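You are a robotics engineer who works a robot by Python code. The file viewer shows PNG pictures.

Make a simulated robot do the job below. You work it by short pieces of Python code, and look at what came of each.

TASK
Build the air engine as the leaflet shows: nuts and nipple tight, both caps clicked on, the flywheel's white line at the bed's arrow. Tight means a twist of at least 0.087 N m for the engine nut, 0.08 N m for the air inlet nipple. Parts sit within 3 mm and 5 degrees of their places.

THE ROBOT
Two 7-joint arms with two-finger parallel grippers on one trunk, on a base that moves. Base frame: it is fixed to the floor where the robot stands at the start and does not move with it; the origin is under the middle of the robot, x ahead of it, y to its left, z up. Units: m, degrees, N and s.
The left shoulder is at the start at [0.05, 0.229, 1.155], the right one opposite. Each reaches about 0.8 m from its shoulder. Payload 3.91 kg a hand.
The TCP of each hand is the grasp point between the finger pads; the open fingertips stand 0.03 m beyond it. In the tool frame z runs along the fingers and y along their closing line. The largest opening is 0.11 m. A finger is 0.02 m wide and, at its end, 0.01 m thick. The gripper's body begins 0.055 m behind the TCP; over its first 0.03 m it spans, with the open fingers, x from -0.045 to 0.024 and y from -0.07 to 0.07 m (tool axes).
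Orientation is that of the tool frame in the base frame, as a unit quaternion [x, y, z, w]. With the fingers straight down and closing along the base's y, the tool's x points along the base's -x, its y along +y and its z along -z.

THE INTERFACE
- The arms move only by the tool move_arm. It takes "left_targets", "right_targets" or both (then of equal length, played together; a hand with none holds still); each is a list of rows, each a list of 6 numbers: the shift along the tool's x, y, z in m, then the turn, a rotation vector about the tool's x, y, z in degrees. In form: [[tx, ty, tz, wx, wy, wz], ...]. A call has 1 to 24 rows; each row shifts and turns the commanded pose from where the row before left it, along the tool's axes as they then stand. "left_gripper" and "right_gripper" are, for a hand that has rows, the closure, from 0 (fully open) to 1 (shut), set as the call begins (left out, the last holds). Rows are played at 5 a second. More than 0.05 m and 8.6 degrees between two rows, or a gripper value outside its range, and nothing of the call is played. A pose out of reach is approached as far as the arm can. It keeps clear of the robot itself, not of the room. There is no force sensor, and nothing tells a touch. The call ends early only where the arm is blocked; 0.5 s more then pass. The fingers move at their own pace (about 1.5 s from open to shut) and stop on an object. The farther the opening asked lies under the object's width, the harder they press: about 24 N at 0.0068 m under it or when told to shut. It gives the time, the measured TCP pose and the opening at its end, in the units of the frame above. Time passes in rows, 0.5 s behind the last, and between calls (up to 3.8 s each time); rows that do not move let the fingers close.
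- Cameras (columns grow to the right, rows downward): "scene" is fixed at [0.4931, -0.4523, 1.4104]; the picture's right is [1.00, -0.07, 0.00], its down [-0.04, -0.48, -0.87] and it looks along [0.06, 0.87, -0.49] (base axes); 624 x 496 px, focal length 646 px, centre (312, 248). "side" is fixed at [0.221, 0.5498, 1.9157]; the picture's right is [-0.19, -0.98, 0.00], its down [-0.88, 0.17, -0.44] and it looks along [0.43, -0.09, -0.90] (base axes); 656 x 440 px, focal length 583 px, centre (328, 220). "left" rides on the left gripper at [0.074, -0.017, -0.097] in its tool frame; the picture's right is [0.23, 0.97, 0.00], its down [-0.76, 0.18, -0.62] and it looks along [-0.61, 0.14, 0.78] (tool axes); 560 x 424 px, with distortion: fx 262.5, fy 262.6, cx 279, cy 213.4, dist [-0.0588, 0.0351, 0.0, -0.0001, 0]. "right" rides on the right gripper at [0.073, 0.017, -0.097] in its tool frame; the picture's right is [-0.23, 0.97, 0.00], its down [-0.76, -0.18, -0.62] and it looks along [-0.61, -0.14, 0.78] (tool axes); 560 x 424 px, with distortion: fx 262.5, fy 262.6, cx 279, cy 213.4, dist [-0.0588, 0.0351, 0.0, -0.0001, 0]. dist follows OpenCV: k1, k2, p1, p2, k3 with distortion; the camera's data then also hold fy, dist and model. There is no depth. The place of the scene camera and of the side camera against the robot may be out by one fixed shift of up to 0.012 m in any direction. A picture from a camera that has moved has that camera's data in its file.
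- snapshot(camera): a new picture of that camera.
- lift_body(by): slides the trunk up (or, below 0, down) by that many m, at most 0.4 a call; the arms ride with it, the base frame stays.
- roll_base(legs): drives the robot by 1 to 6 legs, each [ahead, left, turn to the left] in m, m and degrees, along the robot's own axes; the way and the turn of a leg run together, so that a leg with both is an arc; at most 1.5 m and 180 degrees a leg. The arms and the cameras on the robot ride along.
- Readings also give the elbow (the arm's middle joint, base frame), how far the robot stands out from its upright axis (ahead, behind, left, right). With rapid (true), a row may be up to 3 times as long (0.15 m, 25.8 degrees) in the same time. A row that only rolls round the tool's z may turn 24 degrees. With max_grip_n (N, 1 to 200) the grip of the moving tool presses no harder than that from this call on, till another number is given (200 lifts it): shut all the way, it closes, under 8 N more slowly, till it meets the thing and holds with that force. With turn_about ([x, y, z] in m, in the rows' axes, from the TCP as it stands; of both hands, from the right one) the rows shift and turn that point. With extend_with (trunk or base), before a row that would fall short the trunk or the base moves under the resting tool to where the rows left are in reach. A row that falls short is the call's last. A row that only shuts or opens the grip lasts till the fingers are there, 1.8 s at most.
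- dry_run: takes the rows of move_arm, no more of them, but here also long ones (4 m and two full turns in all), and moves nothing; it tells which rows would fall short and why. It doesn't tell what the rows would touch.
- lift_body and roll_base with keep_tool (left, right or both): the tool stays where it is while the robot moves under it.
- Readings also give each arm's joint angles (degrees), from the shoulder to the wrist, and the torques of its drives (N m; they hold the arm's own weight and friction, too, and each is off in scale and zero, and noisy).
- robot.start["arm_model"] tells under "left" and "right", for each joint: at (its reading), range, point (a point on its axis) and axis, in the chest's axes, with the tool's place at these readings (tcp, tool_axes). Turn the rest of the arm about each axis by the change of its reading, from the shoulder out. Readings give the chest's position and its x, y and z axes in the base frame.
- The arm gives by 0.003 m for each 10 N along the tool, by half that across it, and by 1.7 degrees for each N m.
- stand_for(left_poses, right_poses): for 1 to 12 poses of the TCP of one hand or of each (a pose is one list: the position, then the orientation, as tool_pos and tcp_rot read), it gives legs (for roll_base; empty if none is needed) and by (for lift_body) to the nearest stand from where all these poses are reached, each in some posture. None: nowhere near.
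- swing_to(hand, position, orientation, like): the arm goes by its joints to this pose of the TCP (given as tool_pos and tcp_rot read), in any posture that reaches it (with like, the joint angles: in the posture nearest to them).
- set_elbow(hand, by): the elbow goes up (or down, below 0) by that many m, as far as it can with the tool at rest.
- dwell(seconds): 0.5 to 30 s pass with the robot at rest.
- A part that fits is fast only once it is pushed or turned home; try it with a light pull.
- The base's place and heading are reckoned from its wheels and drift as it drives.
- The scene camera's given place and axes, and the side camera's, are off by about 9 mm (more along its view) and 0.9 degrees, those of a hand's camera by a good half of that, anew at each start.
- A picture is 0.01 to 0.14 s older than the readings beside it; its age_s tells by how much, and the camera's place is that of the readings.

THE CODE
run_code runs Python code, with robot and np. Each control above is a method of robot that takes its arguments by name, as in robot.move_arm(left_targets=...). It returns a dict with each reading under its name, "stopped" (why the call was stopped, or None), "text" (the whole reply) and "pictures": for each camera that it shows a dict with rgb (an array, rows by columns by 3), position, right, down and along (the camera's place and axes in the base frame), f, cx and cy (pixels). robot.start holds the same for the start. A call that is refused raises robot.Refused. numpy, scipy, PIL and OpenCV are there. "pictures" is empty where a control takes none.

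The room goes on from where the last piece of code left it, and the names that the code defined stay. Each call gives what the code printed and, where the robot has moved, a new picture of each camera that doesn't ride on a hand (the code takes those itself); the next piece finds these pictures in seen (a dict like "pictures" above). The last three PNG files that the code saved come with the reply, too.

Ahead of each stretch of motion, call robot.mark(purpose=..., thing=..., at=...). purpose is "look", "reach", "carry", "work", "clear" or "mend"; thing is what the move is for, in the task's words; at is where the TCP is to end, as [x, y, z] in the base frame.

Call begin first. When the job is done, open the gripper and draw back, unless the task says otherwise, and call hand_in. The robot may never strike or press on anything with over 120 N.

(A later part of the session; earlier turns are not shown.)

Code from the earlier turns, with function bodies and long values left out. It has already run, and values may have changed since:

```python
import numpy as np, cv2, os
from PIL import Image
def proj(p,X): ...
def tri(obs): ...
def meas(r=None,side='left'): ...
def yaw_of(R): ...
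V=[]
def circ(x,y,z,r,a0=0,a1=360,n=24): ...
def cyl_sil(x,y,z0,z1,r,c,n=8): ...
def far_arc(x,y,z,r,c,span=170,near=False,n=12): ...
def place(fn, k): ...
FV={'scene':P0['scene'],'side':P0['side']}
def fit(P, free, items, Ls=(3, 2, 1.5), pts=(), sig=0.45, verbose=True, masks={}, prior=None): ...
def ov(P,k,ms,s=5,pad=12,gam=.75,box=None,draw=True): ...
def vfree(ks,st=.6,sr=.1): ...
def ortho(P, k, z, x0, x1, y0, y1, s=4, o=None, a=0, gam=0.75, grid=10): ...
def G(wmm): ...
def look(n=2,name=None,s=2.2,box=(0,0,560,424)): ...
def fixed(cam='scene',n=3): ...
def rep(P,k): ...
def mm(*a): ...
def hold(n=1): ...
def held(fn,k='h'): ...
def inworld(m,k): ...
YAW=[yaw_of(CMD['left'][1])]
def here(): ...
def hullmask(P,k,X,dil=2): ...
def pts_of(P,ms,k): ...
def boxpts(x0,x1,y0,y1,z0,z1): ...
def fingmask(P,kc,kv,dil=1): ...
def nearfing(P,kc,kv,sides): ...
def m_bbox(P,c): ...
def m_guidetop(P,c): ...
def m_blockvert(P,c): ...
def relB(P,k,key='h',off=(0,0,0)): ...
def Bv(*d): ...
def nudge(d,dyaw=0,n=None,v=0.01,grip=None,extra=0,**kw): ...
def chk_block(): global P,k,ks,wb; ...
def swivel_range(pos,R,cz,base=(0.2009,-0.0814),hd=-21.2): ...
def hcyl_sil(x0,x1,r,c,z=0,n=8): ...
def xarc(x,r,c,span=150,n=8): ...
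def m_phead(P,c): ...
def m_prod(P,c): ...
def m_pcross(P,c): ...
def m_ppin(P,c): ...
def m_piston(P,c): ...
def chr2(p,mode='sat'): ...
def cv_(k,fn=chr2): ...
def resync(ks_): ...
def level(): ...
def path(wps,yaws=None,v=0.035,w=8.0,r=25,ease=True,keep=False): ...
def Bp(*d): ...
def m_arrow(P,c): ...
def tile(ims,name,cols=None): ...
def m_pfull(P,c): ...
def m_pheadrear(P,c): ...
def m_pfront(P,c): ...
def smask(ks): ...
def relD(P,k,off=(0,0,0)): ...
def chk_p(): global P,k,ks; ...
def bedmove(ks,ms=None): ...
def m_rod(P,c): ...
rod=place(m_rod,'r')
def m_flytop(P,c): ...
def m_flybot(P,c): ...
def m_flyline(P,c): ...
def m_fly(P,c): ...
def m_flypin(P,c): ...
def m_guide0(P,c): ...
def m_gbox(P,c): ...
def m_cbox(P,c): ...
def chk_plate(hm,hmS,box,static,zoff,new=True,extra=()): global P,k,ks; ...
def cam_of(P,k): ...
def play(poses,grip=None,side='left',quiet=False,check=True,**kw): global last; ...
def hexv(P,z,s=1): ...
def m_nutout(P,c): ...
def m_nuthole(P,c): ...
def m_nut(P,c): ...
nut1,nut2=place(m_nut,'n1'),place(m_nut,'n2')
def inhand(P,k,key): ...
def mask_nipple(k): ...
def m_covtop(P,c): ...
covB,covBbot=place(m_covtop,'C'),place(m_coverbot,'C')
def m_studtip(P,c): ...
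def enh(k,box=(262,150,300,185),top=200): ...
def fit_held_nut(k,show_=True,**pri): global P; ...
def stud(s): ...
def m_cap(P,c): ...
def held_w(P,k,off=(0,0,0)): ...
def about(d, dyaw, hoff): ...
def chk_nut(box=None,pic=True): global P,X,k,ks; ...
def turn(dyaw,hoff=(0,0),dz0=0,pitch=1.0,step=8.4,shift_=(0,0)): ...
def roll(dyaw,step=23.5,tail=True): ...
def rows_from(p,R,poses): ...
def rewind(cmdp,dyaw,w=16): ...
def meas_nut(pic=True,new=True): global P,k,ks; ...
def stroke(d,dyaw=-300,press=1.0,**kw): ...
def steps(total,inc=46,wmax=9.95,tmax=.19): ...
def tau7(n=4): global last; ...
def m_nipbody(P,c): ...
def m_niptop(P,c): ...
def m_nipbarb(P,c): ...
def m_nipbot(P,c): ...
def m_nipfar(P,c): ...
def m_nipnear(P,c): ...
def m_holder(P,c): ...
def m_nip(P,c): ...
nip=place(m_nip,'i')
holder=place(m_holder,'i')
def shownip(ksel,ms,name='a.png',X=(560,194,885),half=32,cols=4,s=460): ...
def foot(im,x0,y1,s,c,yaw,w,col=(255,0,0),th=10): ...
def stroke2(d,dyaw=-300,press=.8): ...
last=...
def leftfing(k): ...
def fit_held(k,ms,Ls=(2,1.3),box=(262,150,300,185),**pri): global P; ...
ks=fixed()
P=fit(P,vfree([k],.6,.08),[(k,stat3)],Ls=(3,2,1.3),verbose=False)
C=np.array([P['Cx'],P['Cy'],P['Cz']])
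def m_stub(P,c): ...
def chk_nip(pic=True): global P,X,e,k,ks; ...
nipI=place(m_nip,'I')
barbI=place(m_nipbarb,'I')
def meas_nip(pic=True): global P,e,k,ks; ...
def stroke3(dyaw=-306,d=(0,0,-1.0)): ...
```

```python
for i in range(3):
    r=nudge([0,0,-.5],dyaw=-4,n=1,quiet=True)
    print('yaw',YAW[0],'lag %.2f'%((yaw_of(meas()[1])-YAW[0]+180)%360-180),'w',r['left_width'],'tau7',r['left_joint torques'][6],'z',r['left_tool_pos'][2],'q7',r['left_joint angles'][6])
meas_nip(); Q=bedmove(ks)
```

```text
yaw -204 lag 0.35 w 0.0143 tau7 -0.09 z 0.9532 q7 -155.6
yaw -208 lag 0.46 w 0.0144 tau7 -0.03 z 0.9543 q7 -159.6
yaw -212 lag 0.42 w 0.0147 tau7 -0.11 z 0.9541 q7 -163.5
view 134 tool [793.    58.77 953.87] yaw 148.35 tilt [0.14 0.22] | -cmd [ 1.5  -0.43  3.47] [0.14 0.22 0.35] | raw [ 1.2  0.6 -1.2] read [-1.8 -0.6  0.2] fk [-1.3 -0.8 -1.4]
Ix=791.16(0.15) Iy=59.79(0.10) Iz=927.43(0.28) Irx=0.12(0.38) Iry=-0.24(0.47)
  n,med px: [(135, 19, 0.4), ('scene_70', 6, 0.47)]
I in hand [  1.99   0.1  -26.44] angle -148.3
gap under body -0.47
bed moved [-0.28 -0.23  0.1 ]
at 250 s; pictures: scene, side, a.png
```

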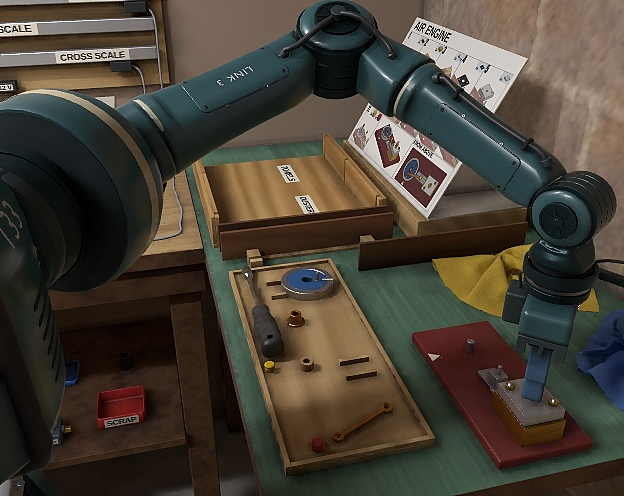

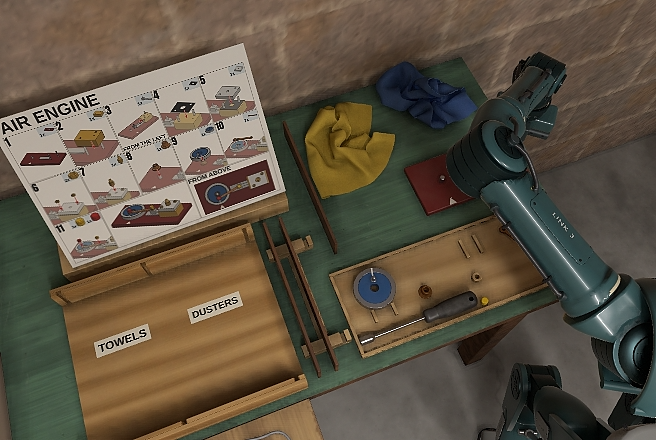

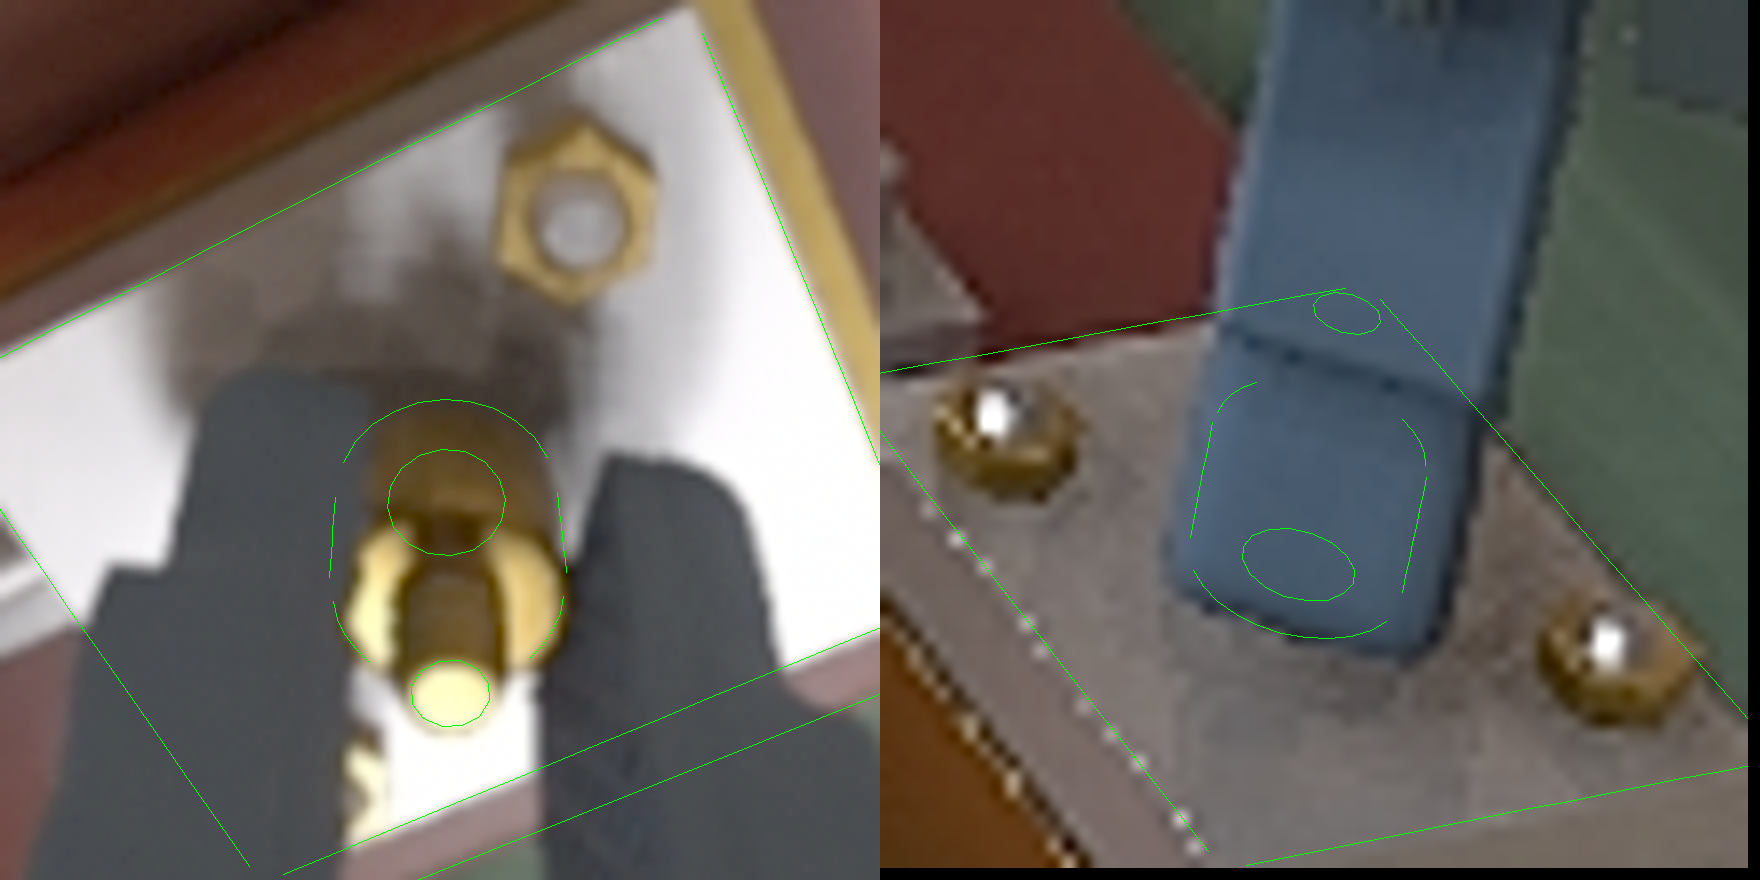

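```python
play(hold(1),grip=G(21),quiet=True)
p=here(); nudge(np.array([790.9,59.3,946.8])-p,dyaw=25,n=3)
meas_nip()
```

```text
t251.9 pos [0.7905 0.0583 0.948 ] yaw 173.00 err mm [-0.4 -1.   1.2] rot [0.01 0.23 0.  ] w 0.0208 stop None
   q [-60.7, 132.0, 40.1, 88.2, 112.3, -65.2, -139.1] tau [12.69, 4.32, 4.98, -2.21, 0.03, 0.16, 0.0]
view 136 tool [791.56  59.43 948.15] yaw 172.94 tilt [0.04 0.22] | -cmd [0.66 0.13 1.35] [ 0.04  0.22 -0.06] | raw [ 0.1 -0.9 -2.1] read [-1.1 -1.1 -0.2] fk [-1.2 -1.  -1. ]
Ix=791.42(0.14) Iy=59.78(0.06) Iz=929.01(0.27) Irx=-0.01(0.29) Iry=0.08(0.37)
  n,med px: [(137, 41, 0.14), ('scene_71', 7, 0.2)]
I in hand [  0.11  -0.32 -19.14] angle -172.9
gap under body 1.11
at 252 s; pictures: scene, side, a.png
```

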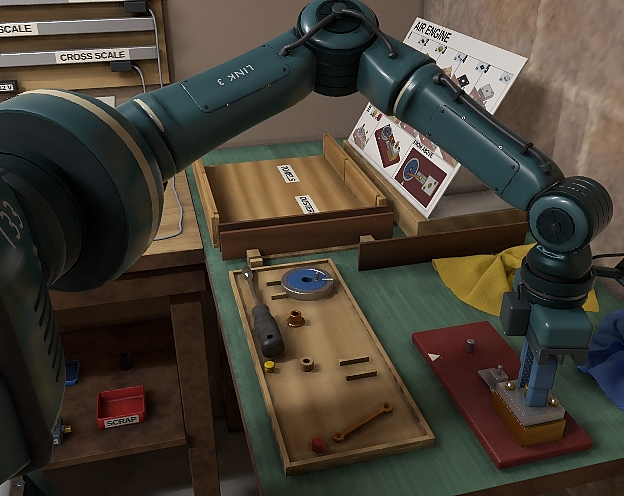

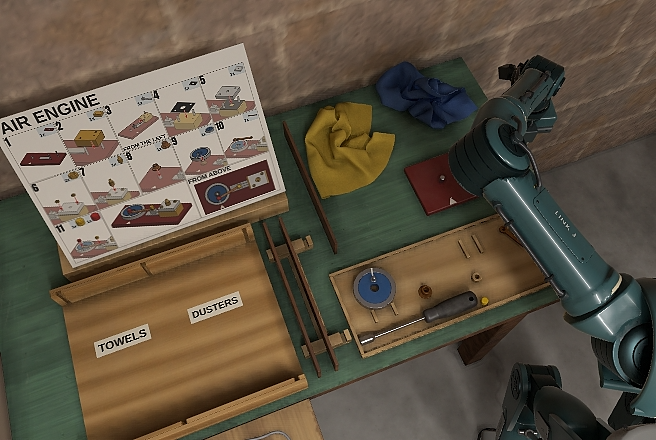

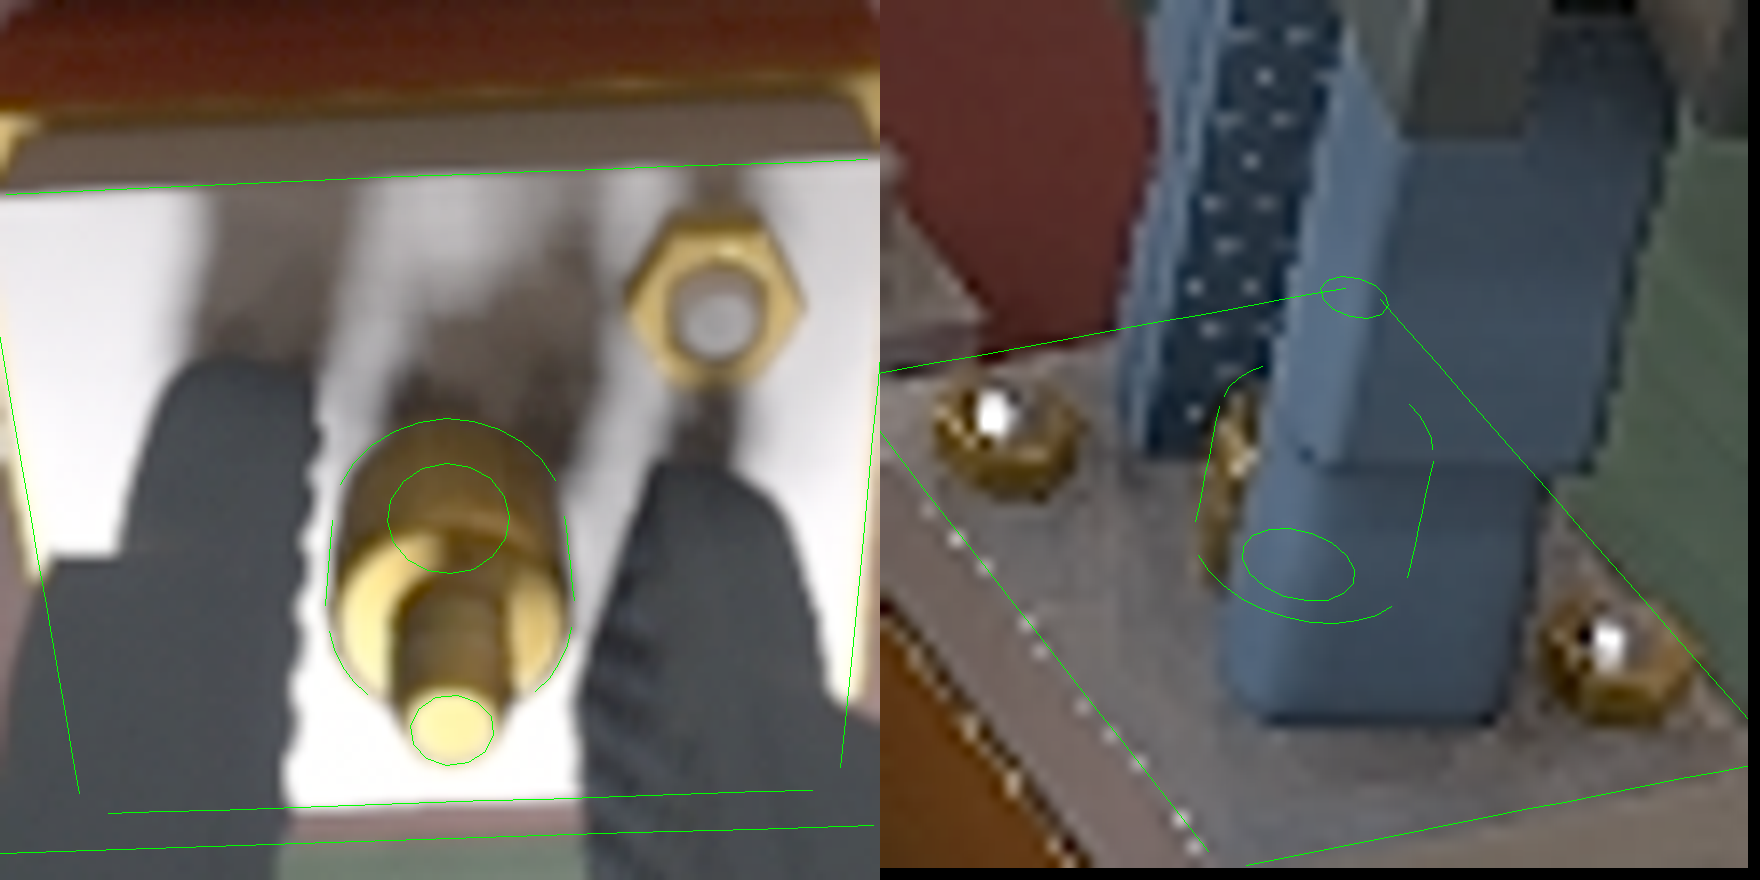

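```python
play(hold(1),grip=1.0)
kk=[look(6)]
for i in range(4):
    r=play(roll(-6),quiet=True)
    print('yaw',YAW[0],'lag %.2f'%((yaw_of(meas()[1])-YAW[0]+180)%360-180),'w',r['left_width'],'tau7',r['left_joint torques'][6],'pos',r['left_tool_pos'],'q7',r['left_joint angles'][6])
    kk.append(look(6))
def stretch(k,box,s=16,lo=2,hi=98):
    f=V[k]['rgb'][box[1]:box[3],box[0]:box[2]].astype(np.float32); a,b=np.percentile(f,lo),np.percentile(f,hi)
    return Image.fromarray(np.uint8(np.clip((f-a)/(b-a),0,1)*255)).resize(((box[2]-box[0])*s,(box[3]-box[1])*s),Image.BICUBIC)
tile([stretch(q,(271,144,294,164),s=16) for q in kk],'a.png')
tile([stretch(q,(255,135,310,195),s=7,hi=80) for q in kk],'b.png')
ks=fixed(); Q=bedmove(ks)
```

```text
t252.4 pos [0.7906 0.0586 0.948 ] yaw 173.23 err mm [-0.3 -0.7  1.2] rot [0.01 0.23 0.23] w 0.0148 stop None
   q [-60.7, 132.0, 40.1, 88.2, 112.3, -65.2, -139.0] tau [12.58, 4.08, 5.4, -1.66, 0.03, 0.17, -0.02]
yaw -193 lag 0.14 w 0.0148 tau7 -0.18 pos [0.7907, 0.0586, 0.9479] q7 -144.8
yaw -199 lag 0.58 w 0.0148 tau7 -0.16 pos [0.7907, 0.0586, 0.9479] q7 -150.3
yaw -205 lag 0.29 w 0.0148 tau7 -0.13 pos [0.7905, 0.0587, 0.9479] q7 -156.3
yaw -211 lag 0.04 w 0.0147 tau7 -0.1 pos [0.7905, 0.0587, 0.9479] q7 -162.5
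bed moved [-0.26 -0.22  0.11]
at 255 s; pictures: scene, side, a.png, b.png
```

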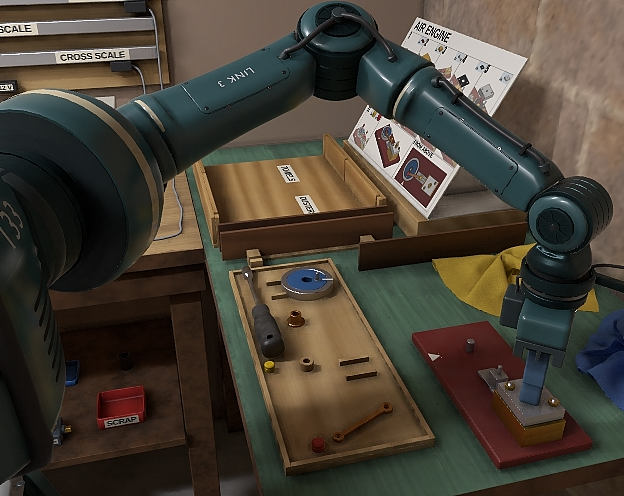

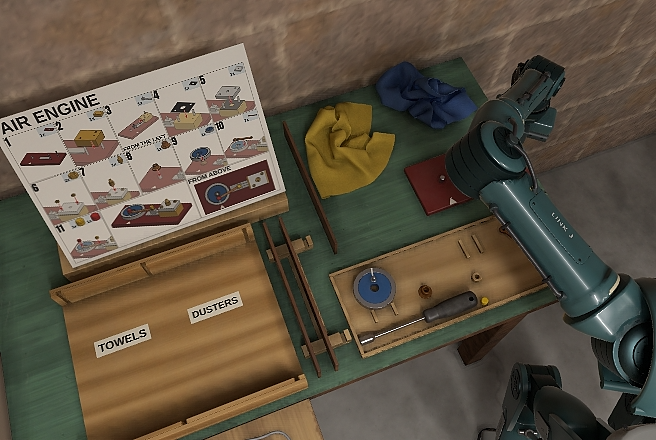

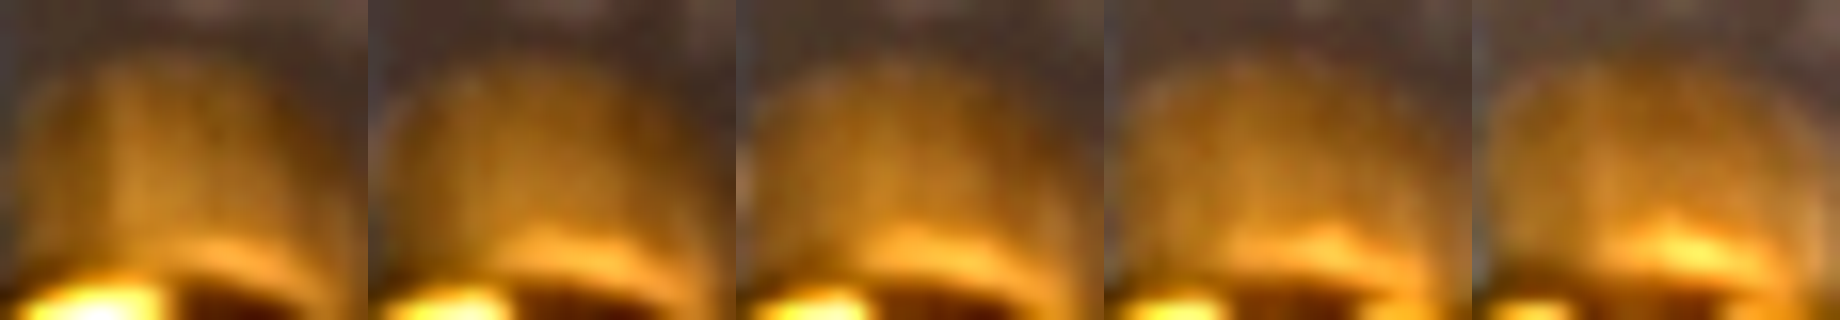

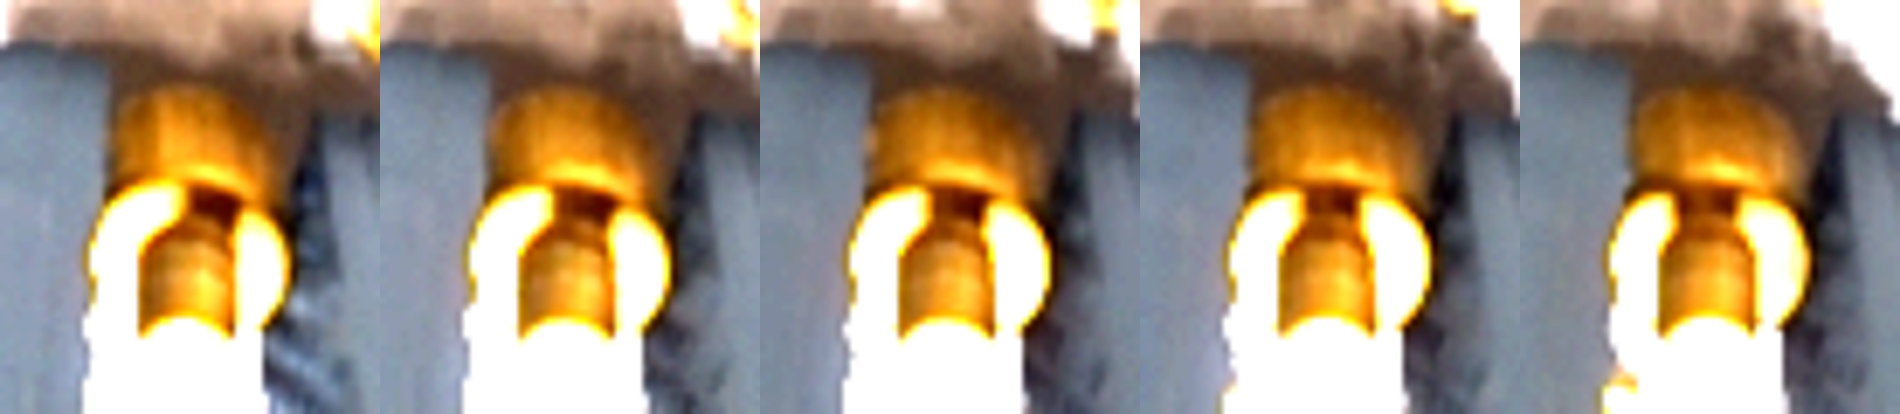

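```python
P.update(ux=549,uy=292.5,uz=881,ua=0,uR=8,ur=5.2,uF=12,uH=14.5,uT=2.5)
def m_bushtop(P,c): return [circ(0,0,0,P['ur'],n=16),far_arc(0,0,-.2,P['uR'],c,170,n=12)]
def m_bushside(P,c): return cyl_sil(0,0,-P['uH']+P['uT']+1,-1,P['uR'],c,n=5)
def m_bushfl(P,c):
    a=np.degrees(np.arctan2(-c[1],-c[0]))
    return [far_arc(0,0,-P['uH'],P['uF'],c,160,near=True,n=16)]+[circ(0,0,-P['uH']+P['uT'],P['uF'],a+s*62,a+s*85,3) for s in(-1,1)]
def m_bushnear(P,c): return [far_arc(0,0,-.3,P['uR'],c,140,near=True,n=10),far_arc(0,0,-P['uH']+P['uT'],P['uR'],c,140,near=True,n=10)]
def m_bush(P,c): return m_bushtop(P,c)+m_bushside(P,c)+m_bushfl(P,c)
bush=place(m_bush,'u'); bushnear=place(m_bushnear,'u')
shownip([9,10,18,23,81,82,110,'scene_70'],[bush,bushnear],X=(549,292.5,874),half=22)
```

```text
at 255 s; pictures: a.png
```

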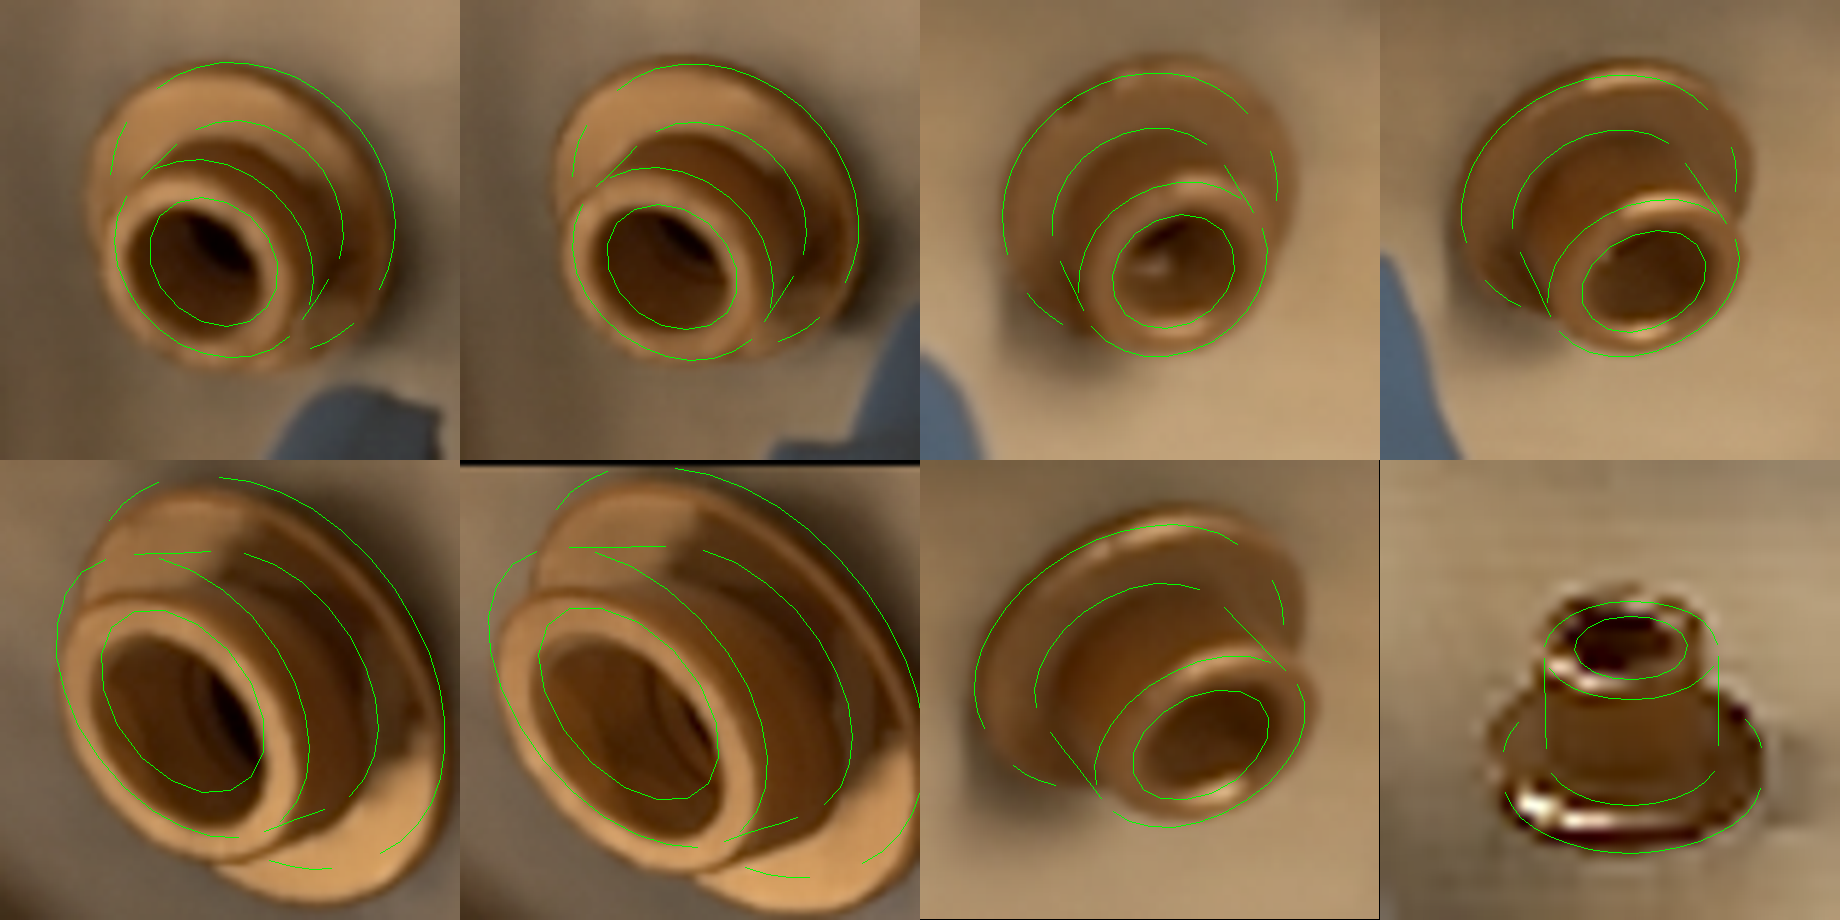

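```python
P.update(ux=548.1,uy=293.2,uz=881,uF=12.6,ur=5.5,uH=14.3,uT=2)
P=fit(P,dict(ux=2,uy=2,uz=1.5,uR=.5,ur=.5,uF=.8,uH=1.5,uT=.7),[(k,[bush]) for k in[9,10,18,23,81,82,110,111,'scene_70']]+[(k,[bushnear]) for k in (9,10,81,82)],Ls=(3,2,1.3))
shownip([9,10,18,23,81,82,110,'scene_70'],[bush,bushnear],X=(549,292.5,874),half=22)
```

```text
ux=548.01(0.03) uy=292.34(0.03) uz=882.02(0.05) uR=7.74(0.03) ur=5.25(0.04) uF=13.02(0.05) uH=12.79(0.15) uT=0.28(0.27)
  n,med px: [(9, 53, 0.6), (10, 62, 0.33), (18, 62, 0.5), (23, 64, 0.26), (81, 33, 0.43), (82, 34, 0.47), (110, 64, 0.31), (111, 62, 0.26), ('scene_70', 60, 0.28), (9, 13, 0.88), (10, 21, 0.53), (81, 12, 0.42), (82, 14, 0.41)]
at 255 s; pictures: a.png
```

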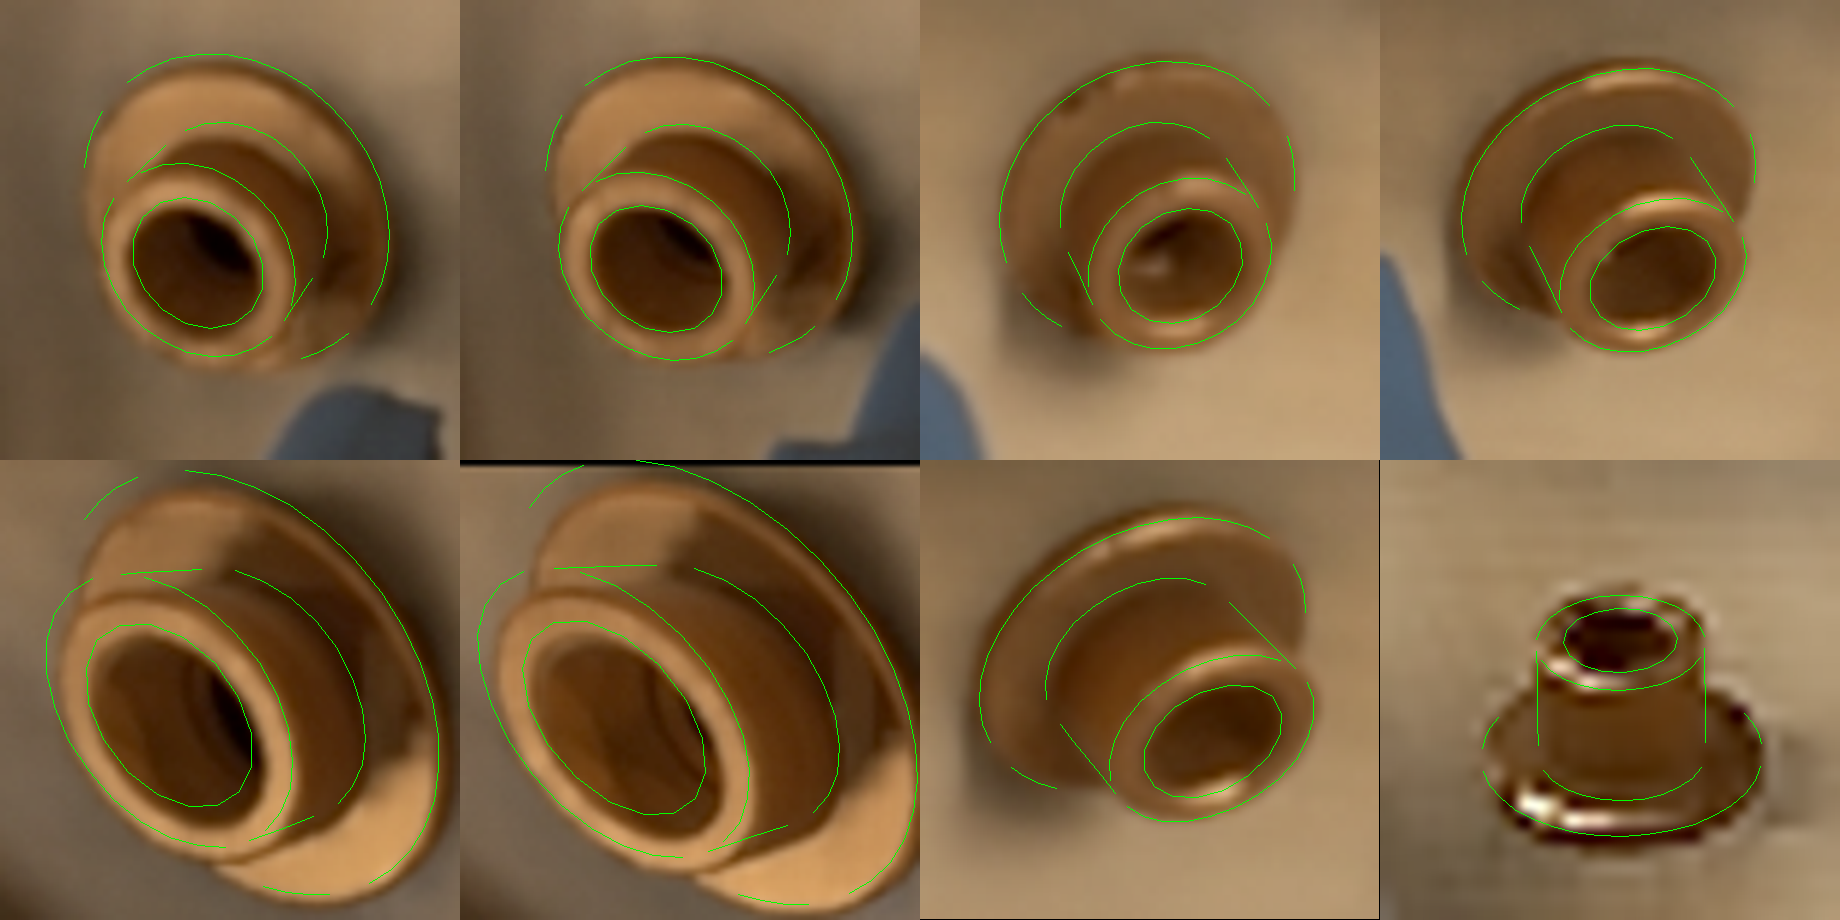

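```python
P.update(ux=548.1,uy=292.4,uz=881.5,uF=13,ur=5.25,uH=15,uT=3,uR=7.9)
P=fit(P,dict(dict(ux=2,uy=2,uz=1,uR=.3,ur=.3,uF=.5,uH=.4,uT=.3),**vfree([81,82],.7,.15),**vfree([9,10,18,23,110,111],.4,.05)),[(k,[bush]) for k in[9,10,18,23,81,82,110,111,'scene_70']]+[(k,[bushnear]) for k in (9,10,81,82)]+[(k,[nut2,rod]) for k in (81,82)]+[(k,[nip,rod]) for k in (110,111)],Ls=(3,2,1.3),verbose=False)
print({a:round(P[a],2) for a in 'ux uy uz uR ur uF uH uT'.split()})
shownip([9,10,18,23,81,82,110,'scene_70'],[bush,bushnear],X=(549,292.5,874),half=22)
ims=[foot(ortho(P,k,880,490,610,240,350,s=5),490,350,5,(P['ux'],P['uy']),0,26) for k in (9,18,81)]
tile(ims,'b.png')
```

```text
{'ux': np.float64(547.73), 'uy': np.float64(291.91), 'uz': np.float64(882.72), 'uR': np.float64(7.61), 'ur': np.float64(5.43), 'uF': np.float64(12.75), 'uH': np.float64(15.57), 'uT': np.float64(3.19)}
at 255 s; pictures: a.png, b.png
```

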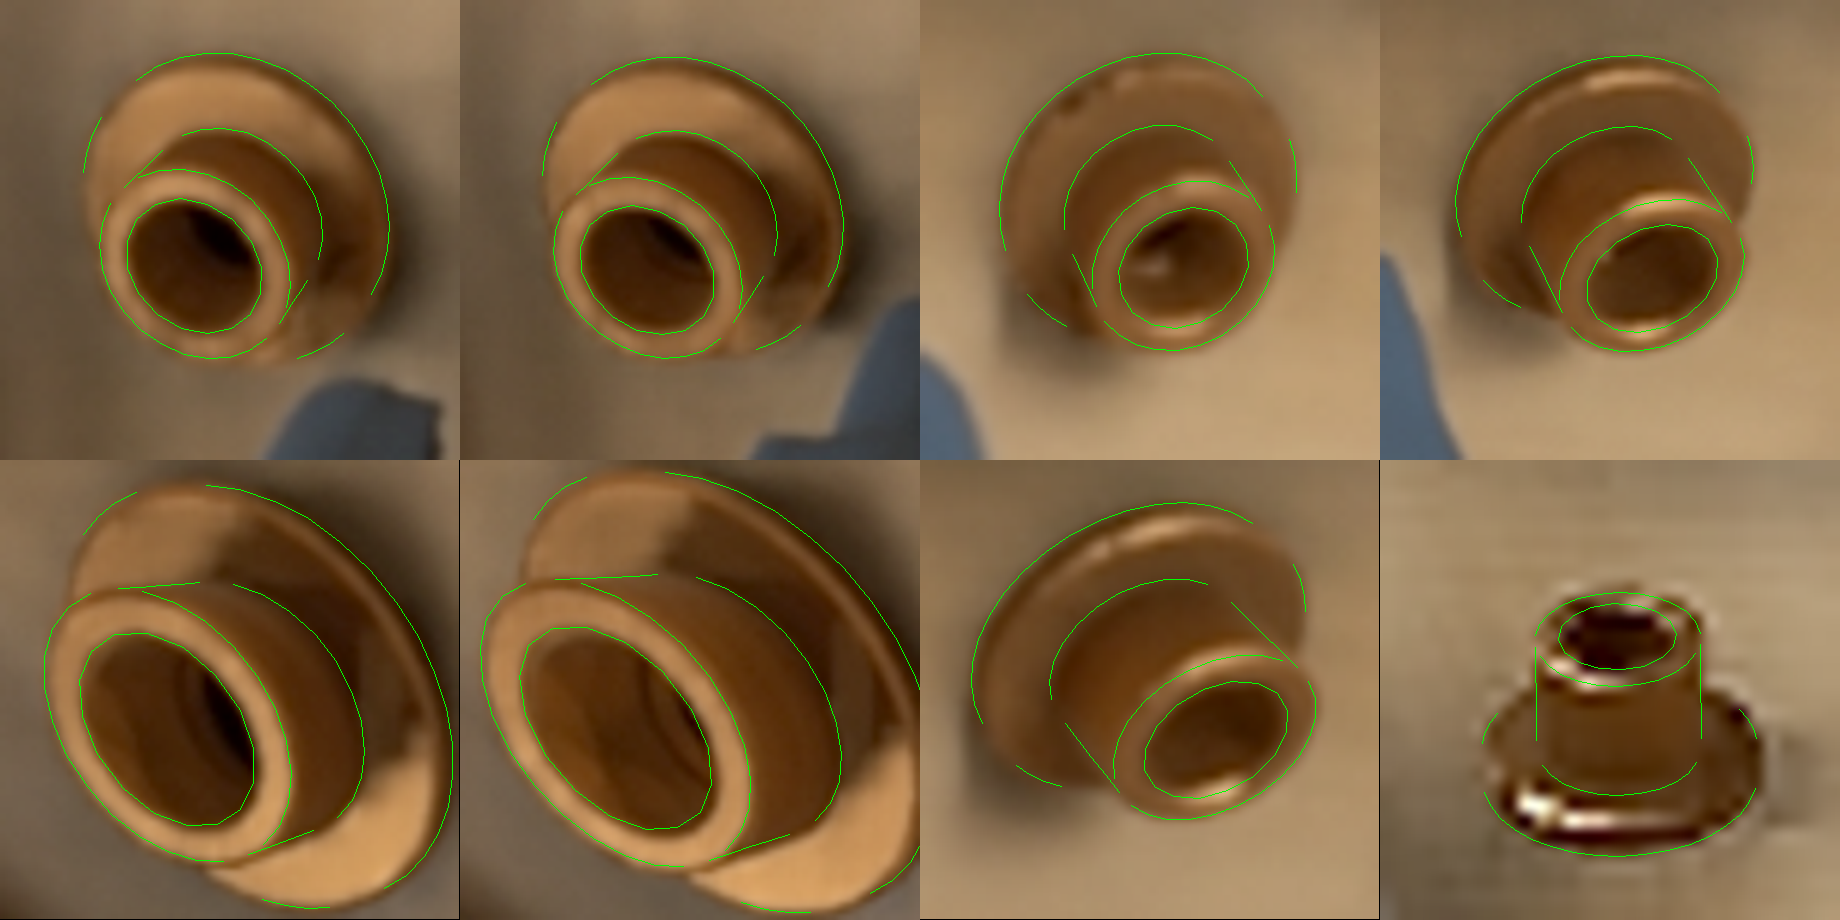

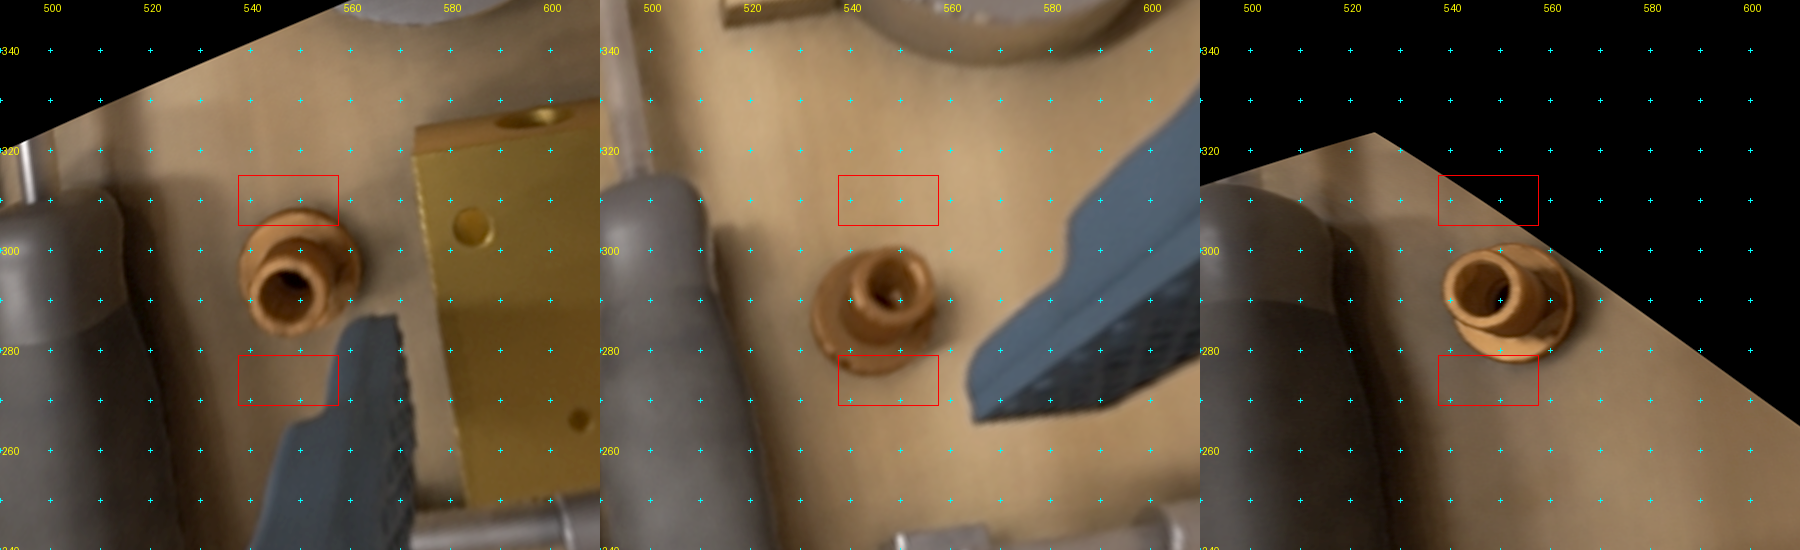

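```python
robot.mark(purpose='clear',thing='air inlet nipple',at=[.7914,.0598,.985])
play(hold(1),grip=G(22),quiet=True)
robot.mark(purpose='reach',thing='bush',at=[.5478,.292,.9025])
p=here(); tgt=np.array([P['ux'],P['uy'],0])+[.6,0,0]
play(path([[p[0],p[1],998],[tgt[0],tgt[1],975],[tgt[0],tgt[1],917]],-150,r=20),grip=G(26))
k=look(name='b.png'); ks=fixed()
P=fit(P,vfree([k],.8,.1),[(k,[bush,bushnear])],Ls=(4,2,1.3)); rep(P,k); inhand(P,k,'u')
u,v=np.int32(proj(cam_of(P,ks),(C+[0,0,10])*1e-3))
P=fit(P,dict(Ix=.1,Iy=.1,Iz=1.5),[(ks,[nipI,barbI])],Ls=(2,1.3)); print('nipple gap',P['Iz']-P['iH']-P['Cz'])
tile([ov(P,k,[bush,bushnear],s=7,box=(225,90,345,220)),ov(P,ks,[nipI,covB],s=14,box=(u-30,v-32,u+32,v+30),draw=False)],'a.png')
```

```text
t258.6 pos [0.5473 0.2903 0.9164] yaw -149.98 err mm [-1.03 -1.61 -0.6 ] rot [0.05 0.25 0.02] w 0.0259 stop None
   q [-51.8, 46.4, 58.7, 131.7, 69.7, -105.7, -126.3] tau [-0.85, 5.8, 4.75, 2.33, -0.12, 0.11, -0.05]
v143_0=-0.52(0.45) v143_1=-0.82(0.39) v143_2=-0.25(0.77) v143_3=0.04(0.10) v143_4=-0.02(0.10) v143_5=-0.00(0.10)
  n,med px: [(143, 11, 0.31)]
view 143 tool [547.7  291.11 915.62] yaw -149.95 tilt [0.04 0.23] | -cmd [-0.63 -0.8  -1.38] [0.04 0.23 0.05] | raw [-0.1 -1.2 -0. ] read [-0.4 -0.8  0.8] fk [-0.3 -0.5 -0.3]
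u in hand [ -0.53  -0.6  -32.9 ] angle 150.0
Ix=791.54(0.08) Iy=59.70(0.09) Iz=927.37(0.17)
  n,med px: [('scene_73', 57, 0.17)]
nipple gap -0.5348123143050998
at 259 s; pictures: scene, side, b.png, a.png
```

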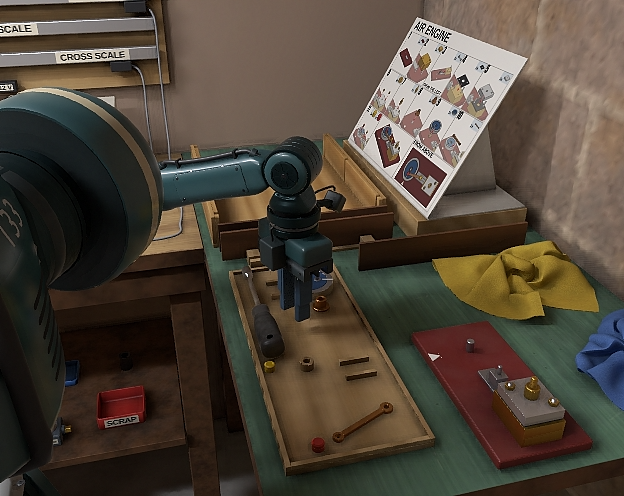

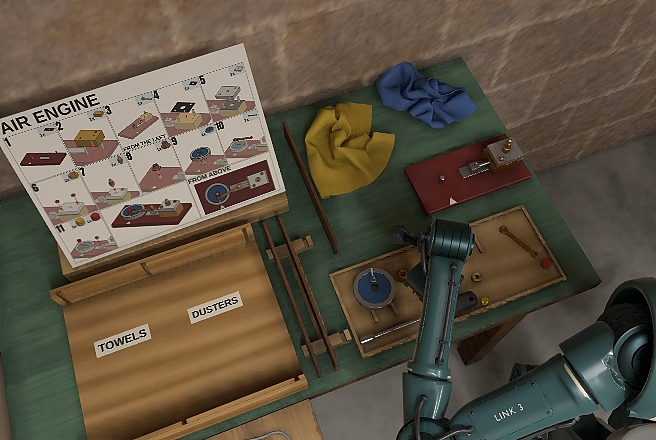

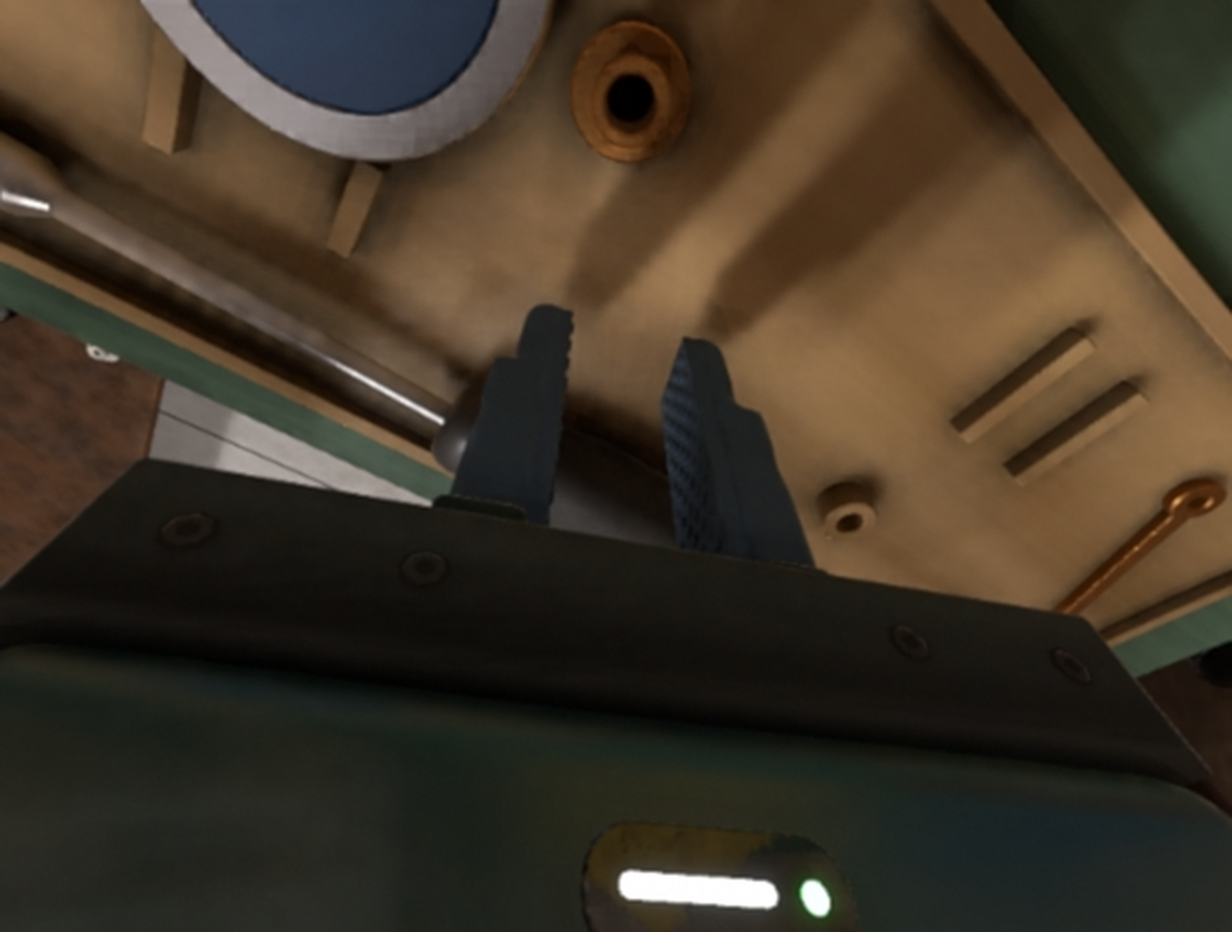

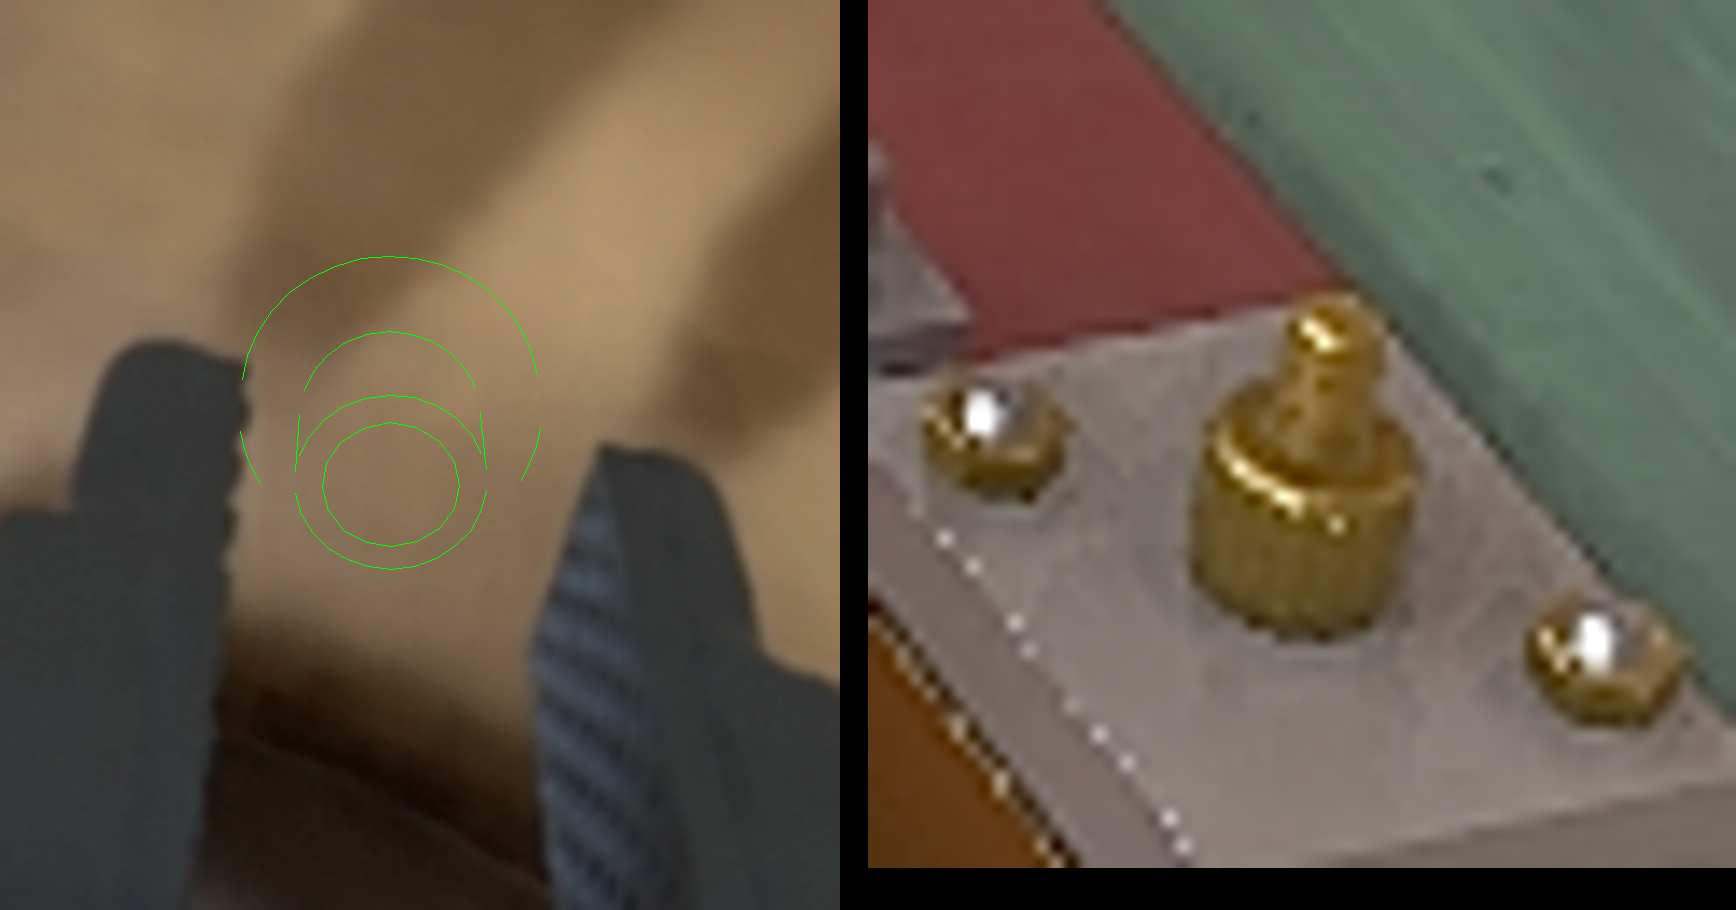

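```python
print(list(FV)[-4:])
kb=k
X,er=tri([(cam_of(P,k),np.array([631/2.2,98/2.2])),(cam_of(P,ks),np.array([320.5,298.5]))]); print(X*1e3,er)
for i in range(6): P['v%d_%d'%(k,i)]=0
P.update(ux=X[0]*1e3,uy=X[1]*1e3)
P=fit(P,dict(dict(ux=3,uy=3,uz=.5),**vfree([k],.7,.1)),[(k,[bush,bushnear,rod,holder]),(ks,[bush])],Ls=(5,3,2,1.3)); rep(P,k)
shownip([k,ks],[bush,bushnear],X=(P['ux'],P['uy'],874),half=25,cols=2,s=600)
a=FV[list(FV)[-2]]['rgb']; b=FV[ks]['rgb']; box=(215,240,450,480)
tile([Image.fromarray(x).crop(box).resize((940,960),Image.BICUBIC) for x in (a,b)],'b.png')
```

```text
['scene_70', 'scene_71', 'scene_72', 'scene_73']
[588.2603 327.9135 881.5024] [array([-0.9,  0.8]), array([0.3, 0. ])]
ux=587.81(0.14) uy=326.67(0.25) uz=882.81(0.20) v143_0=-0.22(0.24) v143_1=0.02(0.29) v143_2=0.03(0.31) v143_3=0.04(0.08) v143_4=-0.10(0.06) v143_5=-0.11(0.05)
  n,med px: [(143, 151, 0.29), ('scene_73', 65, 0.23)]
view 143 tool [547.18 290.45 915.93] yaw -149.92 tilt [0.13 0.32] | -cmd [-1.15 -1.46 -1.07] [0.13 0.32 0.08] | raw [ 0.5 -0.5 -0.4] read [ 0.1 -0.2  0.5] fk [ 0.2  0.2 -0.6]
at 259 s; pictures: a.png, b.png
```

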